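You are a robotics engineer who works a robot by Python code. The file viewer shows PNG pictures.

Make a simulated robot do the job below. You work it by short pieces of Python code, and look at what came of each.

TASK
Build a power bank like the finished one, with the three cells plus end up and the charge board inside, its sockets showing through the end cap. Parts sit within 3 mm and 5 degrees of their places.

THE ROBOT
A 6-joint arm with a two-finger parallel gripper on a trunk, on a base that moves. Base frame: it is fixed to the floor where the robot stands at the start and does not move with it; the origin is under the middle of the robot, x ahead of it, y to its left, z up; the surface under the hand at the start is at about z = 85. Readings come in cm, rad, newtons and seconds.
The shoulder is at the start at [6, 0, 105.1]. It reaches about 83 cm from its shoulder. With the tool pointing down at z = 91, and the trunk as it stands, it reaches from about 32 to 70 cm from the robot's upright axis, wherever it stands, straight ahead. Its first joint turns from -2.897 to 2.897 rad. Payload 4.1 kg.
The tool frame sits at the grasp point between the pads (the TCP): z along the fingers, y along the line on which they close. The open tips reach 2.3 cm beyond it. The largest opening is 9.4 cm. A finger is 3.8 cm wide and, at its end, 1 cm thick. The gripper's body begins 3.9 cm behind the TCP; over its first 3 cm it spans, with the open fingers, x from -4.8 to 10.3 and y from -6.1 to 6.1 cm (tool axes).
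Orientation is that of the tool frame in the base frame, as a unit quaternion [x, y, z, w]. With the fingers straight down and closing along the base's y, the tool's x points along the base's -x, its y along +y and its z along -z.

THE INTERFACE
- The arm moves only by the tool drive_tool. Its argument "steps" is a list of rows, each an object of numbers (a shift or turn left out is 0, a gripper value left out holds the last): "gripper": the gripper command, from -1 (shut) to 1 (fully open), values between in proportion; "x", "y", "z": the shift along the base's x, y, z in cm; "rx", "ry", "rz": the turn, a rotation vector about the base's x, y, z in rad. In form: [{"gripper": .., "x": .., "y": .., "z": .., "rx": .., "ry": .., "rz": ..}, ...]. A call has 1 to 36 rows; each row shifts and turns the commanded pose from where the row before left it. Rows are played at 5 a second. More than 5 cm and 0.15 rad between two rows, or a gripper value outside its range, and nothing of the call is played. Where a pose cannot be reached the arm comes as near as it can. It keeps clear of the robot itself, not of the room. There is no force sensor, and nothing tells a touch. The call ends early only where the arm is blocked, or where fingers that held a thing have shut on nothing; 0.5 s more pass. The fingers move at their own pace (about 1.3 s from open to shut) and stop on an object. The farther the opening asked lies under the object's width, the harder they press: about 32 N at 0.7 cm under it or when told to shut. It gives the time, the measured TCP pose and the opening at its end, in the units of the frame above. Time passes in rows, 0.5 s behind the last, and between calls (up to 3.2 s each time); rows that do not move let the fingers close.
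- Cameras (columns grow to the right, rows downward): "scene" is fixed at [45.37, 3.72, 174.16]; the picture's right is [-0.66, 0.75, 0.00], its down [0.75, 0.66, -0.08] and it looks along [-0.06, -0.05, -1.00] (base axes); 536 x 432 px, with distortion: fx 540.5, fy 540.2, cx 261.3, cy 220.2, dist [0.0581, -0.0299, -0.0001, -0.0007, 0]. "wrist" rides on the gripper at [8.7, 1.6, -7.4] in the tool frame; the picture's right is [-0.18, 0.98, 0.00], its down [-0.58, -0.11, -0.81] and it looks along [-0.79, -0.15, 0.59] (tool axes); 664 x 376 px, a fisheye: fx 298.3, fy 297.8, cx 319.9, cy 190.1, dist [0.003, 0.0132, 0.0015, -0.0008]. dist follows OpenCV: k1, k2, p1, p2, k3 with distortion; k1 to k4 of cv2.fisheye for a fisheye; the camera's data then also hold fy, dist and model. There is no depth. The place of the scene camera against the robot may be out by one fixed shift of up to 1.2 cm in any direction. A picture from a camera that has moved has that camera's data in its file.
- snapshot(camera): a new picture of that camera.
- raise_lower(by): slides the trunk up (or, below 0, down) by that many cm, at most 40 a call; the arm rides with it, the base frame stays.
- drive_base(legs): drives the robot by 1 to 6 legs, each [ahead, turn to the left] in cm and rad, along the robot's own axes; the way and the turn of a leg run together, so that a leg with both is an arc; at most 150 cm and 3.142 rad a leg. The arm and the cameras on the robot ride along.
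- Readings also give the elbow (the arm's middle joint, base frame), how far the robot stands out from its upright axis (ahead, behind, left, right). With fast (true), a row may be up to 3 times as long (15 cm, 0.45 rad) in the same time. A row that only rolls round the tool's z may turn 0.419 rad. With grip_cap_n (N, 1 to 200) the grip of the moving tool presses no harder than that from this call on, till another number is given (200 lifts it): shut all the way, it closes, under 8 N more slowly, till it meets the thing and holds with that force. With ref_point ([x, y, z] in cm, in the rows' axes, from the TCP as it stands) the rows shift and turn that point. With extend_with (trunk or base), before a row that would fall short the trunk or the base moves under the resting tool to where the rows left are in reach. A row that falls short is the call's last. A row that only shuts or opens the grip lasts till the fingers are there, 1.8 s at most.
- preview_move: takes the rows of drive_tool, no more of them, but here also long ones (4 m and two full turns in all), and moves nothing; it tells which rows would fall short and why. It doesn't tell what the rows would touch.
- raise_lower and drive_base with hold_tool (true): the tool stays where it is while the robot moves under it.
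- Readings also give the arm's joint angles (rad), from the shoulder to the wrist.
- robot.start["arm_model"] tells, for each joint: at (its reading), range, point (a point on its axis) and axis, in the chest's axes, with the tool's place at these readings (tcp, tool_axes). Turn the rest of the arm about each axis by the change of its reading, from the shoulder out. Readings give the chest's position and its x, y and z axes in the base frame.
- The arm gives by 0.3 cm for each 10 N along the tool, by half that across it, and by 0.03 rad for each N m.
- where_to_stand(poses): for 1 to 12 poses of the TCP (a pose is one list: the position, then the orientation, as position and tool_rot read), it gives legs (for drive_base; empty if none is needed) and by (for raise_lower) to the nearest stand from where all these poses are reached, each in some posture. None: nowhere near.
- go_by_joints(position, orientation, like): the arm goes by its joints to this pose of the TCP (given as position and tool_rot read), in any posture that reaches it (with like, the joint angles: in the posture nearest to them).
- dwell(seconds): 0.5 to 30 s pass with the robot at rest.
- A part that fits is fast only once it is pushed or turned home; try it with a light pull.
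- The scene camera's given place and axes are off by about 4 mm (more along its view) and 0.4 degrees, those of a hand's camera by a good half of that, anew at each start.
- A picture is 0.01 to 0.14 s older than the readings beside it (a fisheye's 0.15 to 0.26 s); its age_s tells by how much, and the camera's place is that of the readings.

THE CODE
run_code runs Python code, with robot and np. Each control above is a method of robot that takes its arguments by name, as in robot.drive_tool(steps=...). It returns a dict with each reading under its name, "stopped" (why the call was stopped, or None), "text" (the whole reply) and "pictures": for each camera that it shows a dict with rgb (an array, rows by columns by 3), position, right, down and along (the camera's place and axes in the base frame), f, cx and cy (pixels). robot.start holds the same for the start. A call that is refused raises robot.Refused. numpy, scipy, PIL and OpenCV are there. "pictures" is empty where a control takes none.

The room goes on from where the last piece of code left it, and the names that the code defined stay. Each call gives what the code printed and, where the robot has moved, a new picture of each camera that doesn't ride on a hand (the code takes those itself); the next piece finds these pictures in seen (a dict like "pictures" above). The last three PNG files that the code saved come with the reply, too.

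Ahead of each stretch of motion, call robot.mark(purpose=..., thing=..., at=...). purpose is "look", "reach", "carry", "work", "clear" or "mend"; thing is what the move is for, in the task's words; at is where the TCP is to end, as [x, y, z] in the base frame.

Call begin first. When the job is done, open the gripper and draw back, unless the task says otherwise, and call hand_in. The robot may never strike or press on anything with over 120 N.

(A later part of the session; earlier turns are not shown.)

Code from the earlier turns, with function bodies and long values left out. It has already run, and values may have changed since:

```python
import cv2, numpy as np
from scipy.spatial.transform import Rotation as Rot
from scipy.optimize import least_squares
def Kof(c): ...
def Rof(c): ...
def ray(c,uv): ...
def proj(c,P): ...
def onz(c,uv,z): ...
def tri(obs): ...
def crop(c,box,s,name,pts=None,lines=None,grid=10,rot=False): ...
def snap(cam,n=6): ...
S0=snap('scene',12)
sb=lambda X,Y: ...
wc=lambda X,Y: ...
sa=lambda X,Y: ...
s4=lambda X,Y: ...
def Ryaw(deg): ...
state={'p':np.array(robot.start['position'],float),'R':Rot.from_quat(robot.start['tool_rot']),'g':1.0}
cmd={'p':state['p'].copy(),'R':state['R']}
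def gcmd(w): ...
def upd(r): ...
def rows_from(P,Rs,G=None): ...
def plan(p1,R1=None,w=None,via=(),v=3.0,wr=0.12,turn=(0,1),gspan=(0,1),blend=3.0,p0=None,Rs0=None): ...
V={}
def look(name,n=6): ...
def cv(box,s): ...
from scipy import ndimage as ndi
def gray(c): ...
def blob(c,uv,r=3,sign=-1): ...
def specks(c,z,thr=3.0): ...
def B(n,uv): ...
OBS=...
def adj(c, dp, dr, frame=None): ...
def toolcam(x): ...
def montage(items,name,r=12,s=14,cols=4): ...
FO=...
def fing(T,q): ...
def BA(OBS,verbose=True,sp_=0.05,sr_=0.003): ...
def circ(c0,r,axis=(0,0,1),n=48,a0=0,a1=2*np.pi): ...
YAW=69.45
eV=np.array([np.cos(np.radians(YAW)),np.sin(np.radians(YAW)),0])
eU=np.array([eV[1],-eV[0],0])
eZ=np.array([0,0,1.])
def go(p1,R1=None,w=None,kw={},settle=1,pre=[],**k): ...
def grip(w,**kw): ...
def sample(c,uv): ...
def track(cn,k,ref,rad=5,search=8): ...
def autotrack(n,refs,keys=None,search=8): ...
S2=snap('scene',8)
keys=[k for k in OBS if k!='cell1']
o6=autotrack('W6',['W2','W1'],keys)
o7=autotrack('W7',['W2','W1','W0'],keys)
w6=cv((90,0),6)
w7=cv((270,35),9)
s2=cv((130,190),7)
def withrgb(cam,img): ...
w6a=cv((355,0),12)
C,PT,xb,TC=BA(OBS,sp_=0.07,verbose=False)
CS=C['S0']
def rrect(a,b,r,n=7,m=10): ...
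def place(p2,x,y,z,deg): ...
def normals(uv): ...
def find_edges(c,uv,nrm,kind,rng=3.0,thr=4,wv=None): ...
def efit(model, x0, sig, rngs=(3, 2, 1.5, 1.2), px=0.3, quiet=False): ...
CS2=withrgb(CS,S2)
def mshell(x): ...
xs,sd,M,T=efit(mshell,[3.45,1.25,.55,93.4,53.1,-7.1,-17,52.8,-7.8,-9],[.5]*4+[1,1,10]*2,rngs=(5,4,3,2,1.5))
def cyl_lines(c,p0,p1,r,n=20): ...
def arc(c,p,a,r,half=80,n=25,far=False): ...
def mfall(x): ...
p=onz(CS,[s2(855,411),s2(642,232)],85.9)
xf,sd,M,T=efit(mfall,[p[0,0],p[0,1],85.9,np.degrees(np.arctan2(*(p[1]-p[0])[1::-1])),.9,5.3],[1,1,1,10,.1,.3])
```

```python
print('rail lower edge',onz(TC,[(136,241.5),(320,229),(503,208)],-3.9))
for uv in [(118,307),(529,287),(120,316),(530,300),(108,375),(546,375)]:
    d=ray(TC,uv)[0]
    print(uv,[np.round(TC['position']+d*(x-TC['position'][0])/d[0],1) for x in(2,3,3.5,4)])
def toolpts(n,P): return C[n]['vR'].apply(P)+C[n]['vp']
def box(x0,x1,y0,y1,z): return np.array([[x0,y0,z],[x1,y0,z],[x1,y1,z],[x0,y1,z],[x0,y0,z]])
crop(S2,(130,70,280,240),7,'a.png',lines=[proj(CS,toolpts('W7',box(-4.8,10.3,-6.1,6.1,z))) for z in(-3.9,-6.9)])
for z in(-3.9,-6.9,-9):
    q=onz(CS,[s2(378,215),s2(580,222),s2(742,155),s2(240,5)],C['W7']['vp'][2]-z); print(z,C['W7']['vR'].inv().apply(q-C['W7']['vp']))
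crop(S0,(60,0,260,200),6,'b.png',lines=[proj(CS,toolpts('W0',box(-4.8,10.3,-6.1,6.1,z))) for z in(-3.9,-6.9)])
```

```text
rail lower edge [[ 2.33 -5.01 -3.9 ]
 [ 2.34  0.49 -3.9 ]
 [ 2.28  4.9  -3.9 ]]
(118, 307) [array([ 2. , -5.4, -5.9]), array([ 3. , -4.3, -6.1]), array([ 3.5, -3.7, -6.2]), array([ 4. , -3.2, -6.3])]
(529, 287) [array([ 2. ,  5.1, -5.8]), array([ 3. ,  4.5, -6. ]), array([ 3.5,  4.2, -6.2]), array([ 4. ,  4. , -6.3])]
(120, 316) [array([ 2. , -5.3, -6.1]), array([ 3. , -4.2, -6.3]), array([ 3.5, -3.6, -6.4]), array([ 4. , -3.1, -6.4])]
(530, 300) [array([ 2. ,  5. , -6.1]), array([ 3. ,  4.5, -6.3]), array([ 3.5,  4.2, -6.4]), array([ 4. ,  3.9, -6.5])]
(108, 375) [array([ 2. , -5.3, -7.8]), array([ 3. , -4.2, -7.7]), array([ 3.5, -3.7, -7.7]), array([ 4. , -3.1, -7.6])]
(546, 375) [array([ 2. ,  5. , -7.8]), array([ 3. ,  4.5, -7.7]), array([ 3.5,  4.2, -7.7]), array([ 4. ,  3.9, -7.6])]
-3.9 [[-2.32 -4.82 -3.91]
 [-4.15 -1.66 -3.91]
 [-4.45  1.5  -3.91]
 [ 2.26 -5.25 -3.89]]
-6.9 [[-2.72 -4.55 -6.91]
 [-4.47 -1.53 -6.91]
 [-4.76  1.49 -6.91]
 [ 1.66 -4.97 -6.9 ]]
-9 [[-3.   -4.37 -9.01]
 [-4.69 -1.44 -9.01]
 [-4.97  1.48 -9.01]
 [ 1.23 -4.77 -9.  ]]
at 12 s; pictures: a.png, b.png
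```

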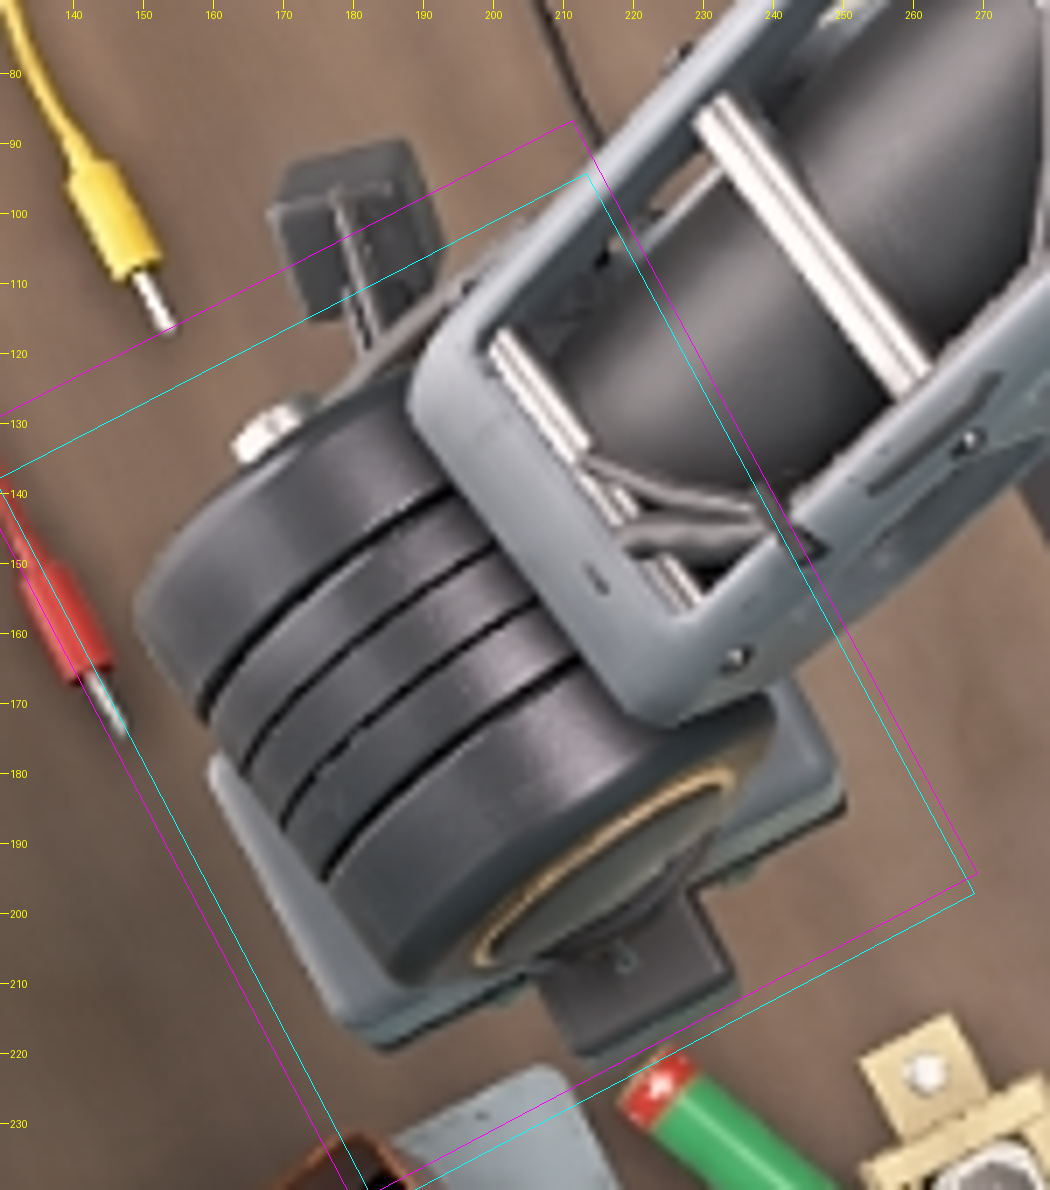

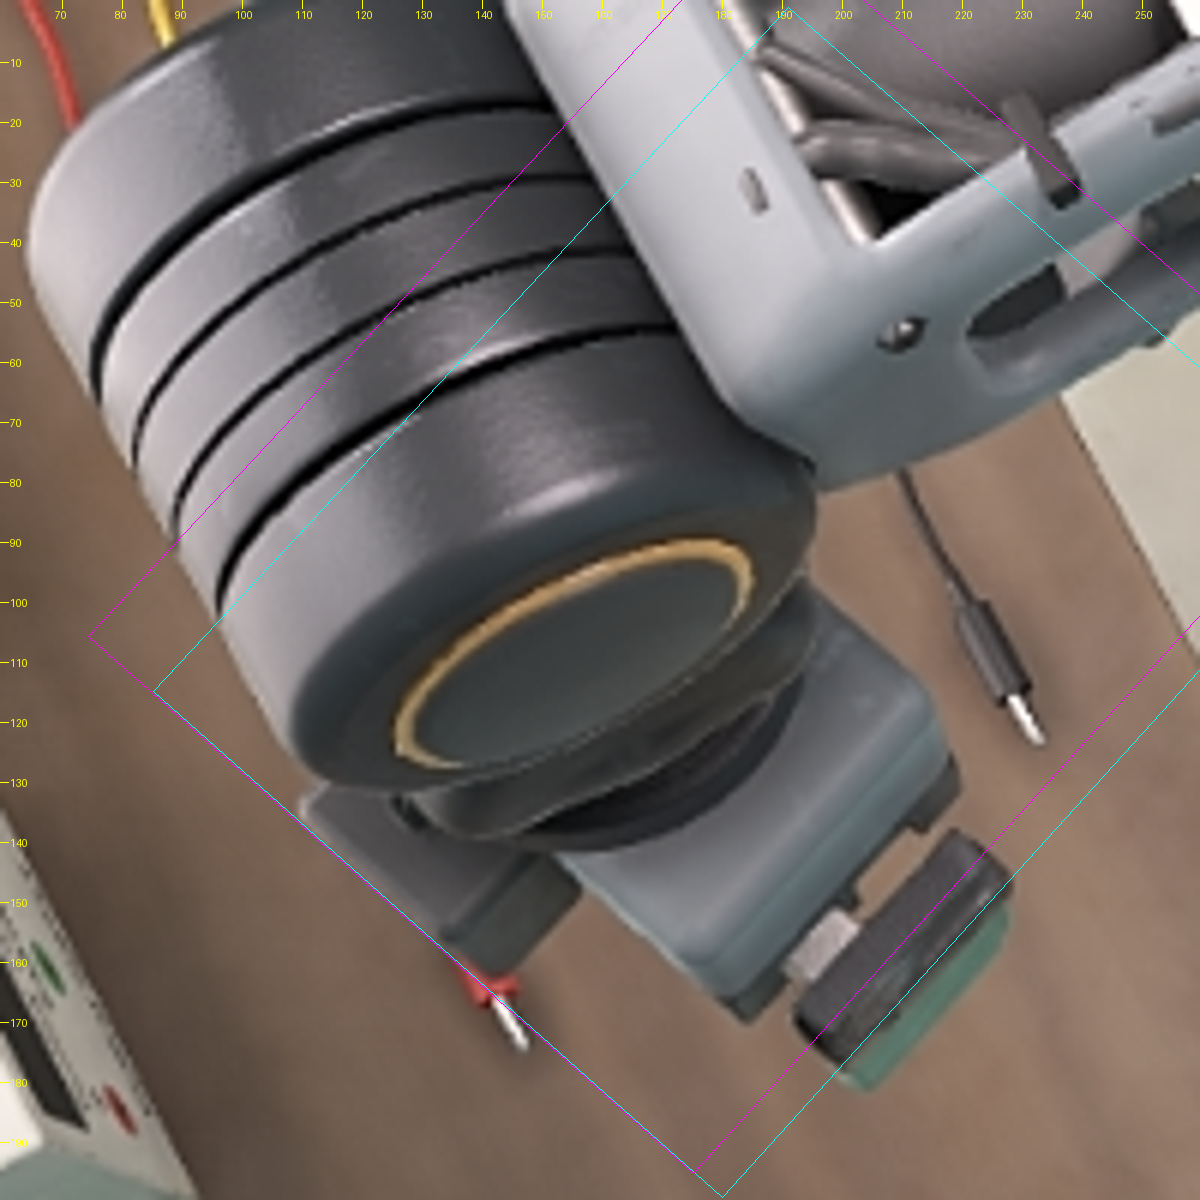

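```python
def boxpts(x0,x1,y0,y1,z0,z1,d=0.2):
    g=[np.linspace(a,b,max(2,int(abs(b-a)/d)+1)) for a,b in((x0,x1),(y0,y1),(z0,z1))]
    P=np.stack(np.meshgrid(*g,indexing='ij'),-1); m=np.ones(P.shape[:3],bool); m[1:-1,1:-1,1:-1]=False; return P[m]
def hand(w):
    h=w/2; F=[]
    for s in(1,-1): F+=[boxpts(-1.9,1.9,s*h,s*(h+1.05),1.0,2.3,.1),boxpts(-1.9,1.9,s*h,s*(h+1.45),-3.9,1.0)]
    return {'fing':np.vstack(F),'body':np.vstack([boxpts(-2.5,2.5,-5.1,5.1,-9.5,-3.9,.3),boxpts(-4.8,-2.5,-1.7,1.7,-9.5,-3.9,.3)]),'cam':boxpts(7,10.8,-.3,3.8,-10.5,-5.5,.4),'wrist':boxpts(-5.5,5.5,-5.5,5.5,-22.5,-11,.6)}
def sdprism(P,cx,cy,deg,a,b,r,z1):
    t=np.radians(deg); d=P[:,:2]-[cx,cy]; q=np.abs(np.c_[d@[np.cos(t),np.sin(t)],d@[-np.sin(t),np.cos(t)]])-[a-r,b-r]
    s=np.linalg.norm(np.maximum(q,0),axis=1)+np.minimum(q.max(1),0)-r; dz=P[:,2]-z1
    return np.hypot(np.maximum(s,0),np.maximum(dz,0))+np.minimum(np.maximum(s,dz),0)
e=onz(CS,[s2(585,280),s2(860,810)],85.5); e2=onz(CS,[s2(470,258),s2(20,503)],85.5); print(e@eU,e2@eV)
tc=eU*((e@eU).mean()+7.5)+eV*((e2@eV).mean()+10)
bc=PT['well2']
OB={'tray':(tc[0],tc[1],YAW,10,7.5,.6,85.53),'shell':(53.08,-8.02,-10.93,3.36,1.27,.75,93.3),'nest':(bc[0],bc[1],YAW,4.4,2.4,0,86.9),'ears':(bc[0],bc[1],YAW,6.6,1.25,0,86.0),'wells':(bc[0],bc[1],YAW,3.15,1.07,1.0,88.35),'post1':(*PT['post1'][:2],0,.13,.13,.12,94.05),'post2':(*PT['post2'][:2],0,.13,.13,.12,94.05)}
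def clear(p,R,w,lim=1.2):
    out={}
    for hn,H in hand(w).items():
        P=R.apply(H)+p; d=P[:,2].min()-85.05
        if d<lim: out[hn+'/table']=round(d,2)
        for k,o in OB.items():
            d=sdprism(P,*o).min()
            if d<lim: out[hn+'/'+k]=round(float(d),2)
    return out
fm=np.array([44.71,0.80,85.97]); fa=np.array([np.cos(np.radians(-88.28)),np.sin(np.radians(-88.28)),0])
def pickpose(th,ph,s,depth):
    R=Ryaw(91.72)*Rot.from_euler('y',-th,degrees=True)
    R=Rot.from_rotvec(fa*np.radians(ph))*R
    up=Rot.from_rotvec(fa*np.radians(ph)).apply(eZ)
    corner=fm+fa*s-up*depth
    return corner-R.apply([1.9,0,2.3]),R
for th in(10,15,20):
  for ph in(0,4,6,8):
    for s in(5.4,5.8):
        p,R=pickpose(th,ph,s,0.6); print(th,ph,s,p,R.apply([0,0,1]),clear(p,R,2.5))
```

```text
[45.65 45.68] [9.1 9.3]
10 0 5.4 [44.83 -3.13 87.96] [-0.01  0.17 -0.98] {'fing/table': np.float64(0.32), 'fing/tray': -0.09, 'fing/nest': 0.4, 'fing/ears': 0.62, 'body/shell': 0.07}
10 0 5.8 [44.84 -3.53 87.96] [-0.01  0.17 -0.98] {'fing/table': np.float64(0.32), 'fing/tray': -0.16, 'fing/nest': 0.8, 'fing/ears': 0.78, 'body/shell': -0.13}
10 4 5.4 [44.69 -3.13 87.96] [ 0.06  0.18 -0.98] {'fing/table': np.float64(0.16), 'fing/tray': -0.01, 'fing/nest': 0.4, 'fing/ears': 0.62, 'body/shell': 0.5}
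10 4 5.8 [44.7  -3.53 87.96] [ 0.06  0.18 -0.98] {'fing/table': np.float64(0.16), 'fing/tray': -0.01, 'fing/nest': 0.8, 'fing/ears': 0.78, 'body/shell': 0.33}
10 6 5.4 [44.62 -3.13 87.95] [ 0.1   0.18 -0.98] {'fing/table': np.float64(0.08), 'fing/tray': 0.07, 'fing/nest': 0.4, 'fing/ears': 0.62, 'body/shell': 0.72}
10 6 5.8 [44.63 -3.53 87.95] [ 0.1   0.18 -0.98] {'fing/table': np.float64(0.08), 'fing/tray': 0.05, 'fing/nest': 0.8, 'fing/ears': 0.77, 'body/shell': 0.52}
10 8 5.4 [44.55 -3.13 87.95] [ 0.13  0.18 -0.98] {'fing/table': np.float64(0.01), 'fing/tray': 0.14, 'fing/nest': 0.4, 'fing/ears': 0.62, 'body/shell': 0.9}
10 8 5.8 [44.56 -3.53 87.95] [ 0.13  0.18 -0.98] {'fing/table': np.float64(0.01), 'fing/tray': 0.12, 'fing/nest': 0.8, 'fing/ears': 0.77, 'body/shell': 0.72}
15 0 5.4 [44.83 -3.36 88.08] [-0.01  0.26 -0.97] {'fing/table': np.float64(0.32), 'fing/tray': -0.09, 'fing/nest': 0.47, 'fing/ears': 0.74, 'body/shell': -0.21}
15 0 5.8 [44.85 -3.76 88.08] [-0.01  0.26 -0.97] {'fing/table': np.float64(0.32), 'fing/tray': -0.16, 'fing/nest': 0.87, 'fing/ears': 0.88, 'body/shell': -0.29}
15 4 5.4 [44.69 -3.36 88.08] [ 0.06  0.26 -0.96] {'fing/table': np.float64(0.16), 'fing/tray': -0.01, 'fing/nest': 0.47, 'fing/ears': 0.66, 'body/shell': 0.27}
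15 4 5.8 [44.7  -3.76 88.08] [ 0.06  0.26 -0.96] {'fing/table': np.float64(0.16), 'fing/tray': -0.01, 'fing/nest': 0.87, 'fing/ears': 0.81, 'body/shell': 0.17}
15 6 5.4 [44.61 -3.36 88.07] [ 0.09  0.26 -0.96] {'fing/table': np.float64(0.08), 'fing/tray': 0.07, 'fing/nest': 0.48, 'fing/ears': 0.63, 'body/shell': 0.46}
15 6 5.8 [44.63 -3.76 88.07] [ 0.09  0.26 -0.96] {'fing/table': np.float64(0.08), 'fing/tray': 0.05, 'fing/nest': 0.87, 'fing/ears': 0.78, 'body/shell': 0.37}
15 8 5.4 [44.54 -3.37 88.06] [ 0.13  0.26 -0.96] {'fing/table': np.float64(0.01), 'fing/tray': 0.14, 'fing/nest': 0.48, 'fing/ears': 0.62, 'body/shell': 0.66}
15 8 5.8 [44.55 -3.77 88.06] [ 0.13  0.26 -0.96] {'fing/table': np.float64(0.01), 'fing/tray': 0.12, 'fing/nest': 0.88, 'fing/ears': 0.77, 'body/shell': 0.56}
20 0 5.4 [44.84 -3.6  88.18] [-0.01  0.34 -0.94] {'fing/table': np.float64(0.32), 'fing/tray': -0.09, 'fing/nest': 0.57, 'fing/ears': 0.96, 'body/shell': -0.36}
20 0 5.8 [44.85 -4.   88.18] [-0.01  0.34 -0.94] {'fing/table': np.float64(0.32), 'fing/tray': -0.16, 'fing/nest': 0.97, 'fing/ears': 1.07, 'body/shell': -0.41}
20 4 5.4 [44.69 -3.6  88.18] [ 0.06  0.34 -0.94] {'fing/table': np.float64(0.16), 'fing/tray': -0.01, 'fing/nest': 0.58, 'fing/ears': 0.82, 'body/shell': 0.12}
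20 4 5.8 [44.7  -4.   88.18] [ 0.06  0.34 -0.94] {'fing/table': np.float64(0.16), 'fing/tray': -0.01, 'fing/nest': 0.97, 'fing/ears': 0.95, 'body/shell': 0.04}
20 6 5.4 [44.61 -3.61 88.17] [ 0.09  0.34 -0.93] {'fing/table': np.float64(0.08), 'fing/tray': 0.07, 'fing/nest': 0.58, 'fing/ears': 0.76, 'body/shell': 0.32}
20 6 5.8 [44.62 -4.01 88.17] [ 0.09  0.34 -0.93] {'fing/table': np.float64(0.08), 'fing/tray': 0.05, 'fing/nest': 0.97, 'fing/ears': 0.89, 'body/shell': 0.24}
20 8 5.4 [44.53 -3.61 88.16] [ 0.12  0.35 -0.93] {'fing/table': np.float64(0.01), 'fing/tray': 0.14, 'fing/nest': 0.57, 'fing/ears': 0.71, 'body/shell': 0.51}
20 8 5.8 [44.55 -4.01 88.16] [ 0.12  0.35 -0.93] {'fing/table': np.float64(0.01), 'fing/tray': 0.12, 'fing/nest': 0.97, 'fing/ears': 0.84, 'body/shell': 0.43}
at 12 s; pictures: none, as the robot has not moved
```

```python
pP,RP=pickpose(15,5,5.85,0.55); pP=pP+RP.apply([0,0.17,0])
print(pP,clear(pP,RP,2.5))
def Raxes(x,z): x=np.array(x,float); z=np.array(z,float); return Rot.from_matrix(np.c_[x,np.cross(z,x),z])
th=np.radians(15); RI=Raxes(np.cos(th)*eZ+np.sin(th)*eV,np.cos(th)*eV-np.sin(th)*eZ)
bt=RP.inv().apply(fm-pP); bt[1]=0; print('bottom in tool',bt,RI.apply(RP.inv().apply(fa)))
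pI=np.r_[PT['well1'][:2],86.35]-RI.apply(bt); print(pI,clear(pI,RI,1.7,3))
rows=rows_from([cmd['p'],pP+[0,0,4],pP,pP+[-.5,0,6],(pP+pI)/2+[-2,-2,9],pI+[0,0,4]-eV*2,pI],[cmd['R'],RP,RP,RP,Rot.from_rotvec((RI*RP.inv()).as_rotvec()/2)*RP,RI,RI])
pv=robot.preview_move(steps=rows); print(pv['text'])
if 'every row' in pv['text']:
    robot.mark(purpose='mend',thing='fallen cell',at=[float(x) for x in pP])
    r=go(pP+[-0.15,0,2.6],RP,2.6,v=2.2,wr=0.1,turn=(0,.7),via=[pP+[-0.5,0,6.5]],settle=2)
    c=look('W8'); crop(c,(0,0,664,376),2,'a.png',grid=50)
```

```text
[44.49 -3.82 88.11] {'fing/table': np.float64(0.16), 'fing/tray': 0.07, 'fing/nest': 0.92, 'fing/ears': 0.66, 'body/shell': 0.43}
bottom in tool [-3.89  0.    3.28] [-0. -0.  1.]
[40.97  0.51 90.96] {'fing/nest': 1.63, 'fing/ears': 2.53, 'fing/wells': 0.18, 'fing/post1': 0.47, 'fing/post2': 2.49, 'body/table': np.float64(2.28), 'body/ears': 2.96}
would fall short: row 4, 5, 6 (row 4: joint 6 at its end (1 is at the shoulder); short by 3.1 cm and 0.82 rad; another posture of the arm reaches the last pose; with extend_with the robot looks for a place from which the rows are in reach)
at 12 s; pictures: scene
```

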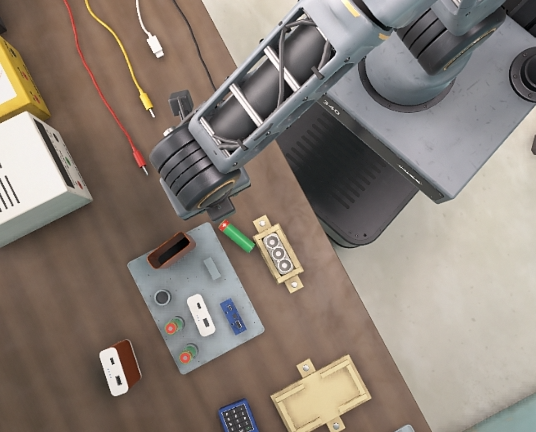

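```python
AM=robot.start['arm_model']; chest=np.array([0.01,0.05,105.02])
def fk(q,ch=None):
    R=np.eye(3); t=np.zeros(3)
    for i in range(7):
        a=np.array(AM['axis'][i]); 
        if not a.any(): continue
        Ri=Rot.from_rotvec(a/np.linalg.norm(a)*(q[i]-AM['at'][i])).as_matrix(); p=np.array(AM['point'][i])
        t=t+R@(p-Ri@p); R=R@Ri
    return R@np.array(AM['tcp'])+t+(chest if ch is None else ch),Rot.from_matrix(R@np.array(AM['tool_axes']).T)
J=[0,1,3,4,5,6]
def ik(p,R,q0,ch=None):
    def f(x):
        q=np.zeros(7); q[J]=x; a,b=fk(q,ch); return np.r_[a-p,20*(b*R.inv()).as_rotvec()]
    s=least_squares(f,np.array(q0)[J]); q=np.zeros(7); q[J]=s.x; return q,s.cost
def trace(P,Rs,q,n=10):
    Q=[]
    for i in range(1,len(P)):
        rv=(Rs[i]*Rs[i-1].inv()).as_rotvec()
        for f in np.linspace(0,1,n+1)[1:]:
            q,c=ik(P[i-1]+(P[i]-P[i-1])*f,Rot.from_rotvec(rv*f)*Rs[i-1],q); Q.append(q)
    return np.array(Q)
q0=np.array(state['r']['joint angles']); print(fk(q0)[0],state['p'])
for hd in(45,69.45,80,90,100,110,120):
    R_=Rot.from_euler('z',hd-YAW,degrees=True)*RI; p_=np.r_[PT['well1'][:2],86.35]-R_.apply(bt)
    Q=trace([cmd['p'],pP,pP+[0,0,7],p_+[0,0,5],p_],[cmd['R'],RP,RP,R_,R_],q0)
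    print(hd,Q[9],Q[29],Q[-1],'max step',np.abs(np.diff(Q,axis=0)).max(),clear(p_,R_,1.7,3),clear(p_,R_,2.8,1))
```

```text
[ 42.53  -7.88 100.95] [ 42.45  -7.95 101.09]
45 [ 0.22  0.45  0.    2.12  0.49  0.61 -2.25] [ 0.47  0.37  0.    2.58  1.83  1.25 -6.09] [ 0.47  0.58  0.    2.53  1.88  1.3  -6.26] max step 0.8142574056938954 {'fing/nest': 1.63, 'fing/ears': 2.53, 'fing/wells': 0.18, 'fing/post1': 0.9, 'fing/post2': 2.45, 'body/table': np.float64(2.28), 'body/ears': 2.87} {'fing/wells': 0.38}
69.45 [ 0.22  0.45  0.    2.12  0.49  0.61 -2.25] [ 0.49  0.49  0.    2.3   1.35  1.37 -5.93] [ 0.49  0.65  0.    2.26  1.38  1.35 -6.06] max step 0.6272534239185044 {'fing/nest': 1.63, 'fing/ears': 2.53, 'fing/wells': 0.18, 'fing/post1': 0.47, 'fing/post2': 2.49, 'body/table': np.float64(2.28), 'body/ears': 2.96} {'fing/wells': 0.39, 'fing/post1': 0.85}
80 [ 0.22  0.45  0.    2.12  0.49  0.61 -2.25] [ 0.47  0.55  0.    2.18  1.2   1.45 -5.88] [ 0.47  0.7   0.    2.14  1.21  1.41 -5.99] max step 0.6161222271304632 {'fing/nest': 1.63, 'fing/ears': 2.53, 'fing/wells': 0.18, 'fing/post1': 0.29, 'fing/post2': 2.31, 'body/table': np.float64(2.28), 'body/ears': 2.82} {'fing/wells': 0.4, 'fing/post1': 0.62}
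90 [ 0.22  0.45  0.    2.12  0.49  0.61 -2.25] [ 0.44  0.6   0.    2.06  1.07  1.53 -5.85] [ 0.44  0.74  0.    2.02  1.07  1.48 -5.94] max step 0.5965312155638047 {'fing/nest': 1.63, 'fing/ears': 2.53, 'fing/wells': 0.18, 'fing/post1': 0.14, 'fing/post2': 2.06, 'body/table': np.float64(2.28), 'body/shell': 2.84, 'body/ears': 2.81} {'fing/wells': 0.4, 'fing/post1': 0.41}
100 [ 0.22  0.45  0.    2.12  0.49  0.61 -2.25] [0.4  0.66 0.   1.94 0.95 1.62 0.45] [0.4  0.79 0.   1.91 0.95 1.56 0.37] max step 0.3748998564304422 {'fing/nest': 1.63, 'fing/ears': 2.53, 'fing/wells': 0.18, 'fing/post1': -0.04, 'fing/post2': 1.74, 'body/table': np.float64(2.28), 'body/tray': 2.7, 'body/shell': 0.88, 'body/ears': 2.94, 'wrist/shell': 0.85} {'fing/wells': 0.37, 'fing/post1': 0.23, 'body/shell': 0.88, 'wrist/shell': 0.85}
110 [ 0.22  0.45  0.    2.12  0.49  0.61 -2.25] [0.35 0.71 0.   1.83 0.84 1.71 0.45] [0.35 0.84 0.   1.8  0.83 1.65 0.38] max step 0.3814792347049636 {'fing/nest': 1.63, 'fing/ears': 2.53, 'fing/wells': 0.18, 'fing/post1': -0.11, 'fing/post2': 1.45, 'body/table': np.float64(2.28), 'body/tray': 2.25, 'body/shell': -0.72, 'wrist/tray': 2.96, 'wrist/shell': -0.93} {'fing/wells': 0.3, 'fing/post1': 0.12, 'body/shell': -0.72, 'wrist/shell': -0.93}
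120 [ 0.22  0.45  0.    2.12  0.49  0.61 -2.25] [0.3  0.76 0.   1.73 0.74 1.8  0.44] [0.3  0.88 0.   1.69 0.72 1.73 0.38] max step 0.38601842912187 {'fing/nest': 1.63, 'fing/ears': 2.53, 'fing/wells': 0.18, 'fing/post1': -0.09, 'fing/post2': 1.22, 'body/table': np.float64(2.28), 'body/tray': 1.99, 'body/shell': -0.01, 'wrist/tray': 2.96, 'wrist/shell': -1.27} {'fing/wells': 0.22, 'fing/post1': 0.06, 'fing/post2': 0.92, 'body/shell': -0.01, 'wrist/shell': -1.27}
at 12 s; pictures: none, as the robot has not moved
```

```python
RI=Raxes(np.cos(th)*eZ-np.sin(th)*eV,-np.cos(th)*eV-np.sin(th)*eZ)
for hd in(55,69.45,80):
    R_=Rot.from_euler('z',hd-YAW,degrees=True)*RI; p_=np.r_[PT['well3'][:2],86.35]-R_.apply(bt)
    Q=trace([cmd['p'],pP,pP+[0,0,10],p_+[0,0,9],p_],[cmd['R'],RP,RP,R_,R_],q0)
    print(hd,p_,Q[9],Q[29],Q[-1],'max step',np.abs(np.diff(Q,axis=0)).max(),clear(p_,R_,1.7,3),clear(p_,R_,2.8,1))
pI=np.r_[PT['well3'][:2],86.35]-RI.apply(bt)
rows=rows_from([cmd['p'],pP+[0,0,4],pP,pP+[-.5,0,10],(pP+pI)/2+[0,0,12],pI+[0,0,9]+eV*1,pI],[cmd['R'],RP,RP,RP,Rot.from_rotvec((RI*RP.inv()).as_rotvec()/2)*RP,RI,RI])
pv=robot.preview_move(steps=rows); print(pv['text'])
if 'every row' in pv['text']:
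    robot.mark(purpose='mend',thing='fallen cell',at=[float(x) for x in pP])
    r=go(pP+[-0.15,0,2.6],RP,2.6,v=2.2,wr=0.1,turn=(0,.7),via=[pP+[-0.5,0,6.5]],settle=2)
    c=look('W8'); crop(c,(0,0,664,376),2,'a.png',grid=50)
```

```text
55 [44.45  8.21 90.96] [ 0.22  0.45  0.    2.12  0.49  0.61 -2.25] [-0.43  0.82  0.    1.47 -0.58  2.05 -0.45] [-0.43  1.01  0.    1.42 -0.55  1.93 -0.36] max step 0.3030025721902043 {'fing/nest': 1.63, 'fing/ears': 2.53, 'fing/wells': 0.18, 'fing/post1': 2.16, 'fing/post2': 0.15, 'body/table': np.float64(2.28), 'body/ears': 2.84} {'fing/wells': 0.42, 'fing/post2': 0.5}
69.45 [43.97  8.47 90.96] [ 0.22  0.45  0.    2.12  0.49  0.61 -2.25] [-0.51  0.74  0.    1.61 -0.73  1.92 -0.51] [-0.51  0.94  0.    1.56 -0.7   1.8  -0.41] max step 0.28289066401978324 {'fing/nest': 1.63, 'fing/ears': 2.53, 'fing/wells': 0.18, 'fing/post1': 2.42, 'fing/post2': 0.39, 'body/table': np.float64(2.28), 'body/ears': 2.99} {'fing/wells': 0.41, 'fing/post2': 0.79}
80 [43.58  8.57 90.96] [ 0.22  0.45  0.    2.12  0.49  0.61 -2.25] [-0.56  0.68  0.    1.72 -0.83  1.82 -0.54] [-0.56  0.89  0.    1.68 -0.81  1.7  -0.42] max step 0.2748655900068644 {'fing/nest': 1.63, 'fing/ears': 2.53, 'fing/wells': 0.18, 'fing/post1': 2.59, 'fing/post2': 0.58, 'body/table': np.float64(2.28), 'body/ears': 2.86} {'fing/wells': 0.41}
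every row is in reach
t 14.0 pos [44.46 -3.89 90.68] ypr [92.69 -4.22 15.23] w 2.65 stopped None | cmd [44.34 -3.82 90.71] err [ 0.12 -0.07 -0.03] [ 0.07  0.22 -0.22]
at 14 s; pictures: scene, a.png
```

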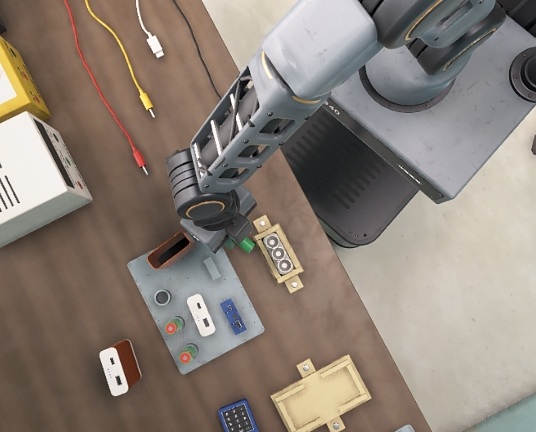

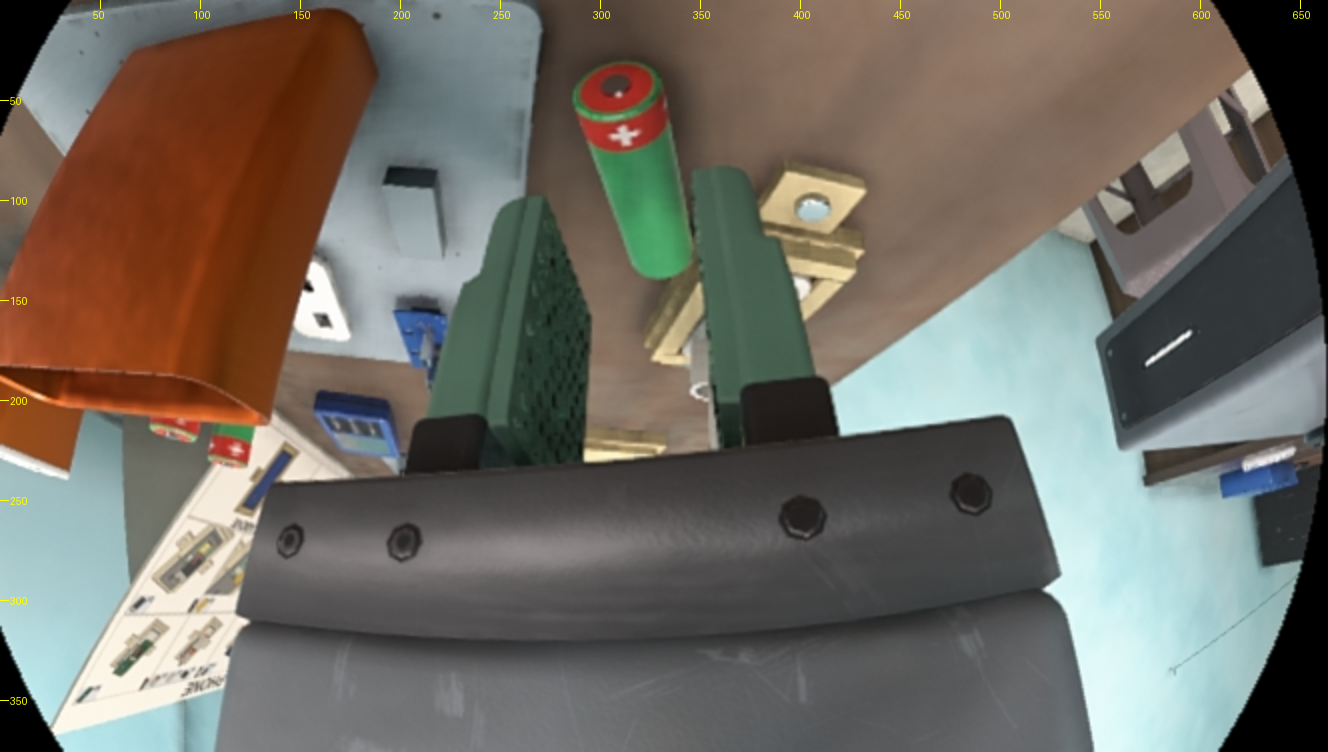

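```python
crop(V['W8'],(190,0,440,150),6,'a.png',pts=proj(adj(V['W8'],xb[6:9],xb[9:12]),[PT[k] for k in('sp1','fplus','screw1','earC','earD','sp2')]))
def tcam(n): return withrgb(TC,V[n])
def cell_model(c,x,ends=(1,1),span=(.4,5),sides=(0,1)):
    # x: bottom centre (3), two tilt numbers about the nominal axis; in the tool frame
    p=x[:3]; a=cell_a0+x[3]*cell_e1+x[4]*cell_e2; a=a/np.linalg.norm(a)
    L=cyl_lines(c,p+a*span[0],p+a*span[1],RC); M=[dict(c=c,uv=L[i],kind='edge') for i in sides]
    return M,p,a
RC=0.915; c8=tcam('W8')
cell_a0=RP.inv().apply(fa); cell_e1=np.array([0,1.,0]); cell_e2=np.cross(cell_a0,cell_e1)
def m8(x):
    M,p,a=cell_model(c8,x)
    M+=[dict(c=c8,uv=arc(c8,p,a,RC,60),kind='edge'),dict(c=c8,uv=arc(c8,p+a*5.38,a,RC,60),kind='edge'),dict(c=c8,uv=proj(c8,circ(p+a*x[5],x[6],a)),kind='edge')]
    return M
b0=RP.inv().apply(fm-cmd['p']); x,sd,M,T=efit(m8,np.r_[b0,0,0,6.4,.76],[.3,.3,.3,.02,.005,.1,.05],rngs=(4,3,2,1.5)); print(b0,x,sd)
print('cell bottom by cmd pose',RP.apply(x[:3])+cmd['p'],'axis',RP.apply(cell_a0+x[3]*cell_e1+x[4]*cell_e2).round(4).tolist())
crop(c8,(260,20,380,150),8,'b.png',lines=[m['uv'] for m in M])
```

```text
n/med [(20, 0.21), (20, 0.15), (24, 0.15), (24, 0.1), (47, 0.15)]
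[-3.21 -0.09  5.8 ] [-3.04  0.16  5.68  0.   -0.02  6.33  0.74] [0.03 0.01 0.03 0.   0.   0.01 0.  ]
cell bottom by cmd pose [44.46  0.59 86.02] axis [0.0252, -0.9997, 0.0148]
at 14 s; pictures: a.png, b.png
```

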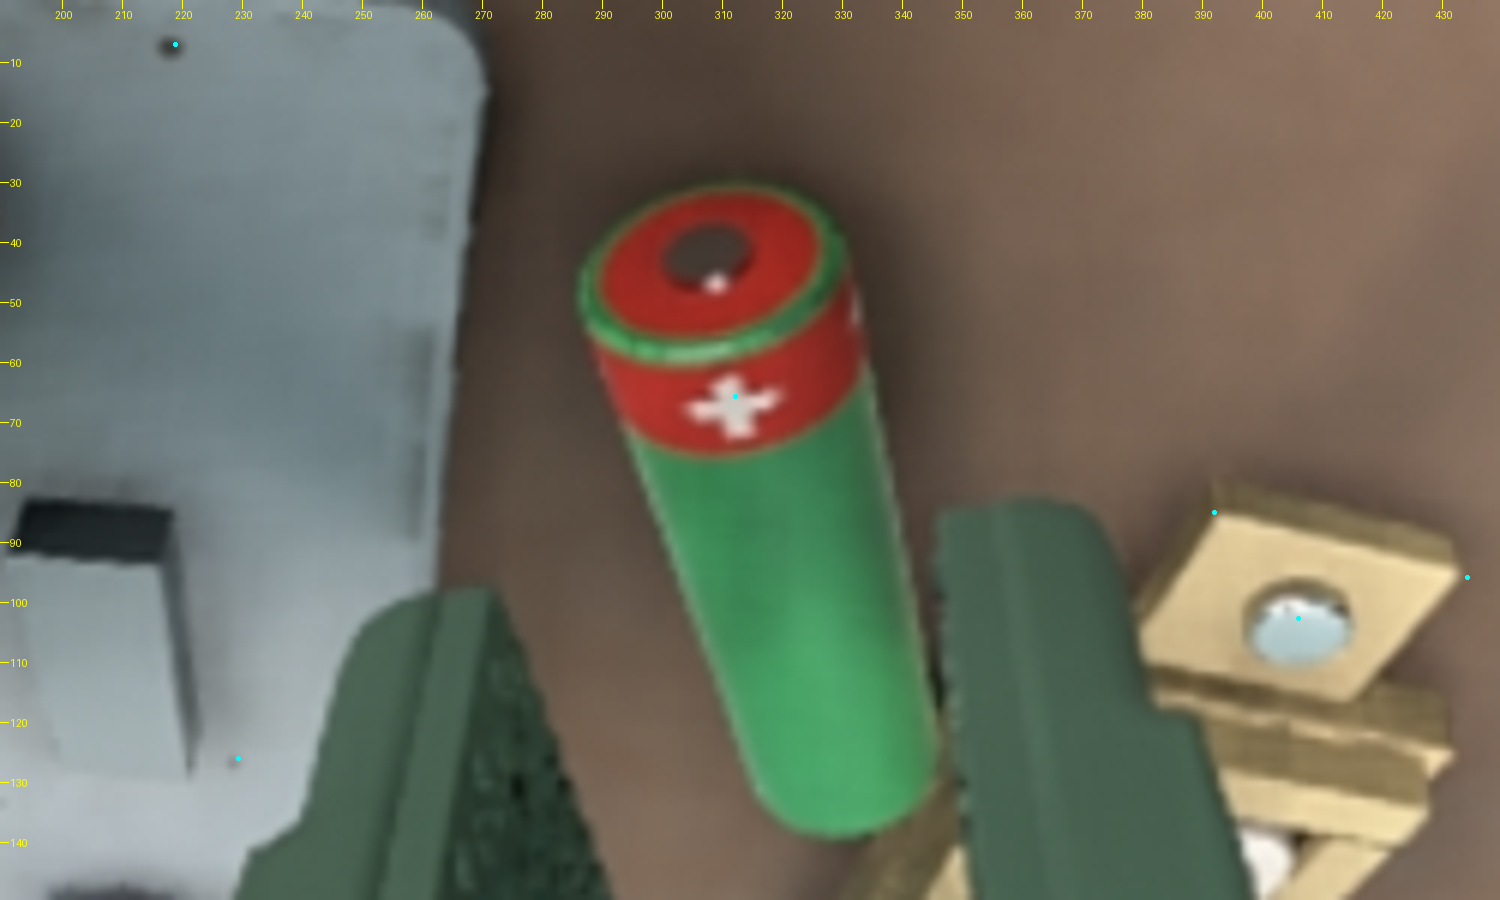

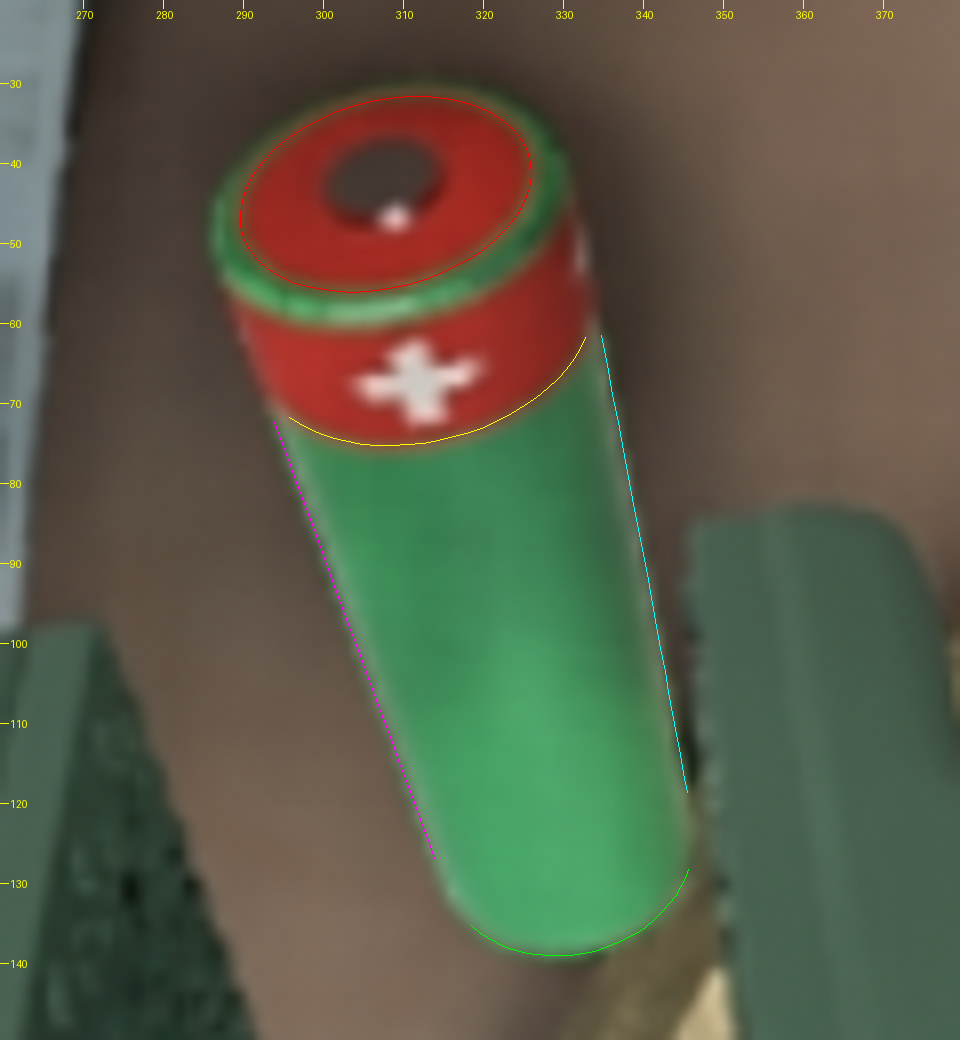

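```python
w8=cv((190,0),6)
OBS['sp1']['W8']=tuple(blob(V['W8'],w8(171,47),r=4)[0]); OBS['sp2']['W8']=B('W8',w8(235,762)); OBS['fplus']['W8']=w8(734,405)
OBS['earC']['W8']=w8(1216,513); OBS['earD']['W8']=w8(1461,570); OBS['screw1']['W8']=w8(1300,627)
o8=autotrack('W8',['W7','W6','W1'],['capA','sp13','sp14','pc1'],search=4)
for k in o8: OBS[k]['W8']=tuple(o8[k])
FO['W8']={'Ln':w8(494,586),'Lf':(295.9,157.7),'Rn':w8(936,512)}
C,PT,xb,TC=BA(OBS,sp_=0.07,verbose=False); CS=C['S0']
for k in('cell2','cell3','well1','well2','well3','post1','post2','fplus','sp1'): print(k,PT[k])
print({k:np.round(proj(C['W8'],PT[k])[0]-OBS[k]['W8'],1).tolist() for k in OBS if 'W8' in OBS[k]})
CS2=withrgb(CS,S2)
def mfall(x):
    p=np.array([x[0],x[1],x[2]]); a=np.array([np.cos(np.radians(x[3])),np.sin(np.radians(x[3])),0]); M=[]
    for c in(CS2,C['W7'],C['W8']):
        M+=[dict(c=c,uv=l,kind='edge') for l in cyl_lines(c,p+a*.4,p+a*5,x[4])]
        M+=[dict(c=c,uv=arc(c,p,a,x[4],60),kind='edge'),dict(c=c,uv=arc(c,p+a*x[5],a,x[4],60),kind='edge')]
    M+=[dict(c=c,uv=proj(c,circ(p+a*x[6],x[7],a)),kind='edge')]
    return M
xf,sd,M,T=efit(mfall,np.r_[xf[:6],6.35,.74],[1,1,1,10,.1,.3,.3,.1]); print(xf.round(3).tolist(),sd)
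```

```text
capA W6 [161.07 159.8 ] 0.968 [-0.85  0.22]
sp13 W7 [40.22 25.8 ] 0.938 [-1.22  0.28]
sp14 W7 [47.61 16.49] 0.918 [-1.51  0.33]
pc1 W6 [333.   222.29] 0.866 [-0.85  0.52]
cost 114.5500030599872 256
scene [-0.29 -0.05  0.96] [ 0.1   0.08 -0.16] mount [-0.    0.07  0.51] [-0.24  0.2   0.27] sd [0.02 0.05 0.06] [0.09 0.11 0.08] fing [ 0.11 -0.05 -0.01]
W0 tool seen - cmd [ 0.04 -0.03  0.06] [-0.1  -0.03 -0.04]  - read [ 0.04 -0.03  0.06]
W1 tool seen - cmd [-0.18 -0.18  0.34] [-0.05  0.22 -0.77]  - read [-0.15 -0.14  0.18]
W2 tool seen - cmd [ 0.09 -0.08  0.03] [ 0.07  0.04 -0.18]  - read [-0.06 -0.12 -0.07]
W3 tool seen - cmd [0.14 0.02 0.04] [-0.09  0.2   0.06]  - read [ 0.07 -0.03 -0.01]
W6 tool seen - cmd [ 0.14 -0.06  0.08] [-0.05 -0.05  0.02]  - read [ 0.14 -0.06  0.08]
W7 tool seen - cmd [ 0.06  0.05 -0.03] [-0.17 -0.02  0.26]  - read [ 0.11 -0.   -0.12]
W8 tool seen - cmd [0.26 0.01 0.11] [ 0.07  0.15 -0.09]  - read [0.14 0.08 0.14]
cell2 [61.52 -0.21 91.98]
cell3 [63.22  4.26 91.98]
well1 [41.75  2.56 88.32]
well2 [42.51  4.48 88.32]
well3 [43.24  6.46 88.32]
post1 [42.68  3.37 94.03]
post2 [43.44  5.3  94.05]
fplus [44.78 -5.   86.91]
sp1 [48.09 -7.75 85.52]
{'capA': [-0.1, 0.0], 'sp1': [0.0, -0.0], 'sp2': [0.1, -0.0], 'pc1': [0.2, -0.0], 'sp13': [-0.0, -0.0], 'screw1': [-0.1, -0.1], 'earC': [-0.2, 0.1], 'earD': [0.1, 0.1], 'fplus': [0.0, -0.1], 'sp14': [0.0, 0.0]}
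n/med [(20, 0.07), (20, 0.27), (23, 0.57), (19, 0.1), (20, 0.11), (20, 0.1), (25, 0.18), (23, 0.09), (20, 0.2), (20, 0.12), (23, 0.13), (25, 0.13), (39, 0.06)]
[44.737, 0.799, 86.016, -88.479, 0.931, 5.361, 6.331, 0.753] [0.   0.01 0.01 0.05 0.   0.01 0.01 0.  ]
at 14 s; pictures: none, as the robot has not moved
```

```python
robot.mark(purpose='mend',thing='fallen cell',at=[44.3,-3.83,88.07])
r=go([44.30,-3.83,88.07],v=0.9,settle=1)
c=look('W9'); crop(c,(0,0,664,376),2,'a.png',grid=50)
def locate(n,refs,keys=None,search=5,extra={},thr=0.85,show=None):
    cn=adj(V[n],xb[6:9],xb[9:12]); o={}
    for k in (keys or [k for k in OBS if k not in GONE]):
        ref=[r for r in refs if r in OBS[k]]
        if not ref: continue
        t=track(cn,k,ref[0],rad=12 if k[:4] in('well','cell') else 5,search=search)
        if t and t[1]>thr and np.abs(t[2]).max()<search: o[k]=t[0]
    o.update(extra); ks=list(o); P=np.array([PT[k] for k in ks]); U=np.array([o[k] for k in ks])
    s=least_squares(lambda x:np.r_[((proj(adj(cn,x[:3],x[3:]),P)-U)/.25).ravel(),x/np.r_[[.08]*3,[.003]*3]],np.zeros(6),loss='cauchy',f_scale=3,x_scale='jac')
    c=adj(cn,s.x[:3],s.x[3:]); res=np.linalg.norm(proj(c,P)-U,axis=1); print({k:round(float(v),2) for k,v in zip(ks,res)})
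    R=Rof(c)@Rof(TC).T; c['vp']=c['position']-R@TC['position']; c['vR']=Rot.from_matrix(R); C[n]=c; c['good']={k:tuple(o[k]) for k,v in zip(ks,res) if v<0.6}
    print(n,'tool',c['vp'],'seen - cmd',c['vp']-V[n]['cp'],np.degrees((c['vR']*V[n]['cR'].inv()).as_rotvec()))
    return c
GONE={'cell1'}
c=locate('W9',['W8'])
print(clear(c['vp'],c['vR'],state['w']))
fm=xf[:3].copy(); fa=np.array([np.cos(np.radians(xf[3])),np.sin(np.radians(xf[3])),0])
print('bottom in tool',c['vR'].inv().apply(fm-c['vp']),c['vR'].inv().apply(fa))
```

```text
t 15.3 pos [44.37 -3.97 87.97] ypr [92.69 -4.22 15.23] w 2.65 stopped None | cmd [44.3  -3.83 88.07] err [ 0.07 -0.14 -0.1 ] [ 0.07  0.22 -0.22]
{'capA': 0.09}
W9 tool [44.56 -3.86 88.17] seen - cmd [ 0.26 -0.03  0.1 ] [ 0.28  0.1  -0.11]
{'fing/table': np.float64(0.21), 'fing/tray': 0.11, 'fing/nest': 0.95, 'fing/ears': 0.69, 'body/shell': 0.35}
bottom in tool [-3.91 -0.12  3.32] [ 0.96  0.   -0.26]
at 15 s; pictures: scene, a.png
```

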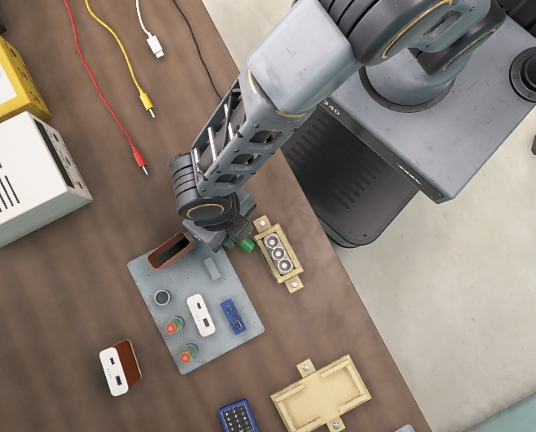

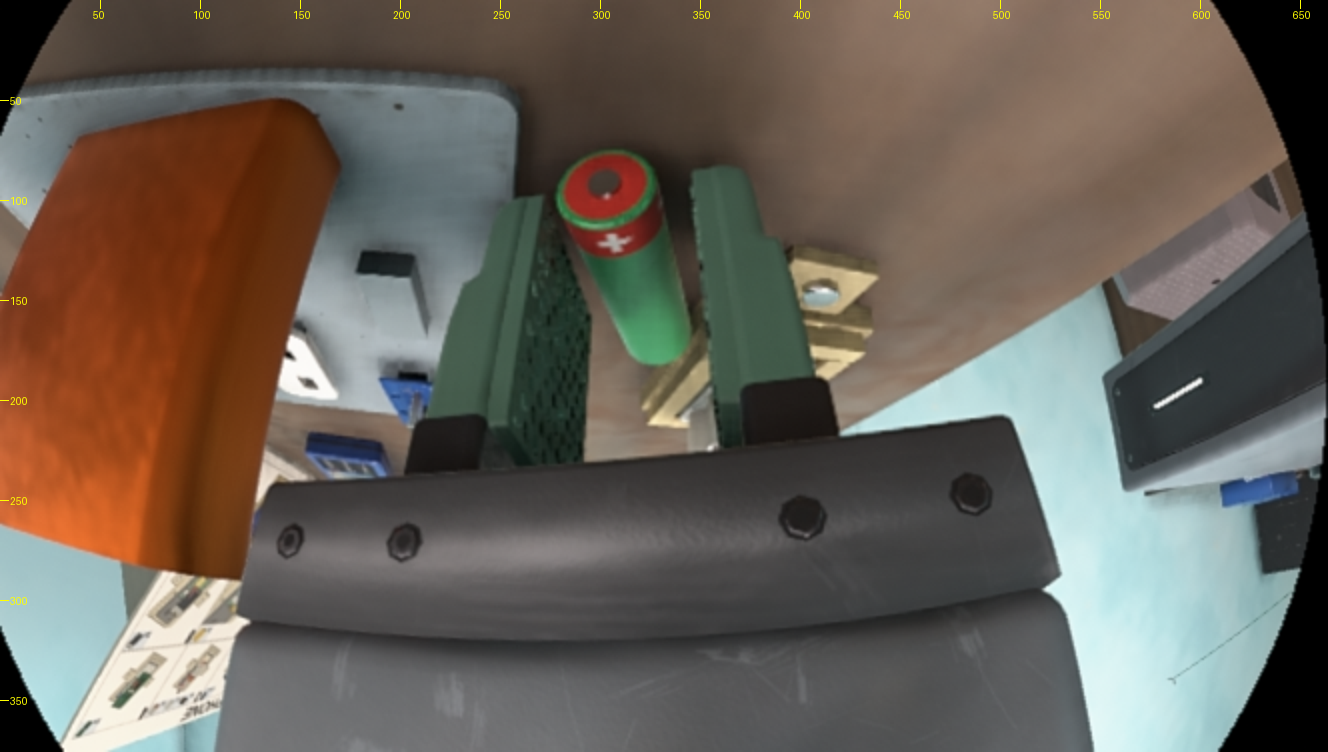

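```python
robot.mark(purpose='mend',thing='fallen cell',at=[44.1,-3.83,90.6])
r=grip(0,grip_cap_n=22)
c=look('W10')
if 1.3<state['w']<2.0:
    r=go([44.1,-3.83,90.6],v=0.9,settle=1)
    c=look('W11')
    crop(V['W10'],(250,60,380,200),6,'a.png'); crop(V['W11'],(250,60,380,200),6,'b.png')
```

```text
t 16.8 pos [44.36 -3.96 87.97] ypr [92.69 -4.22 15.23] w 1.69 stopped None | cmd [44.3  -3.83 88.07] err [ 0.06 -0.13 -0.1 ] [ 0.07  0.22 -0.22]
t 18.3 pos [44.33 -3.85 90.71] ypr [92.61 -4.23 15.22] w 1.69 stopped None | cmd [44.1  -3.83 90.6 ] err [ 0.23 -0.02  0.11] [ 0.06  0.24 -0.3 ]
at 18 s; pictures: scene, a.png, b.png
```

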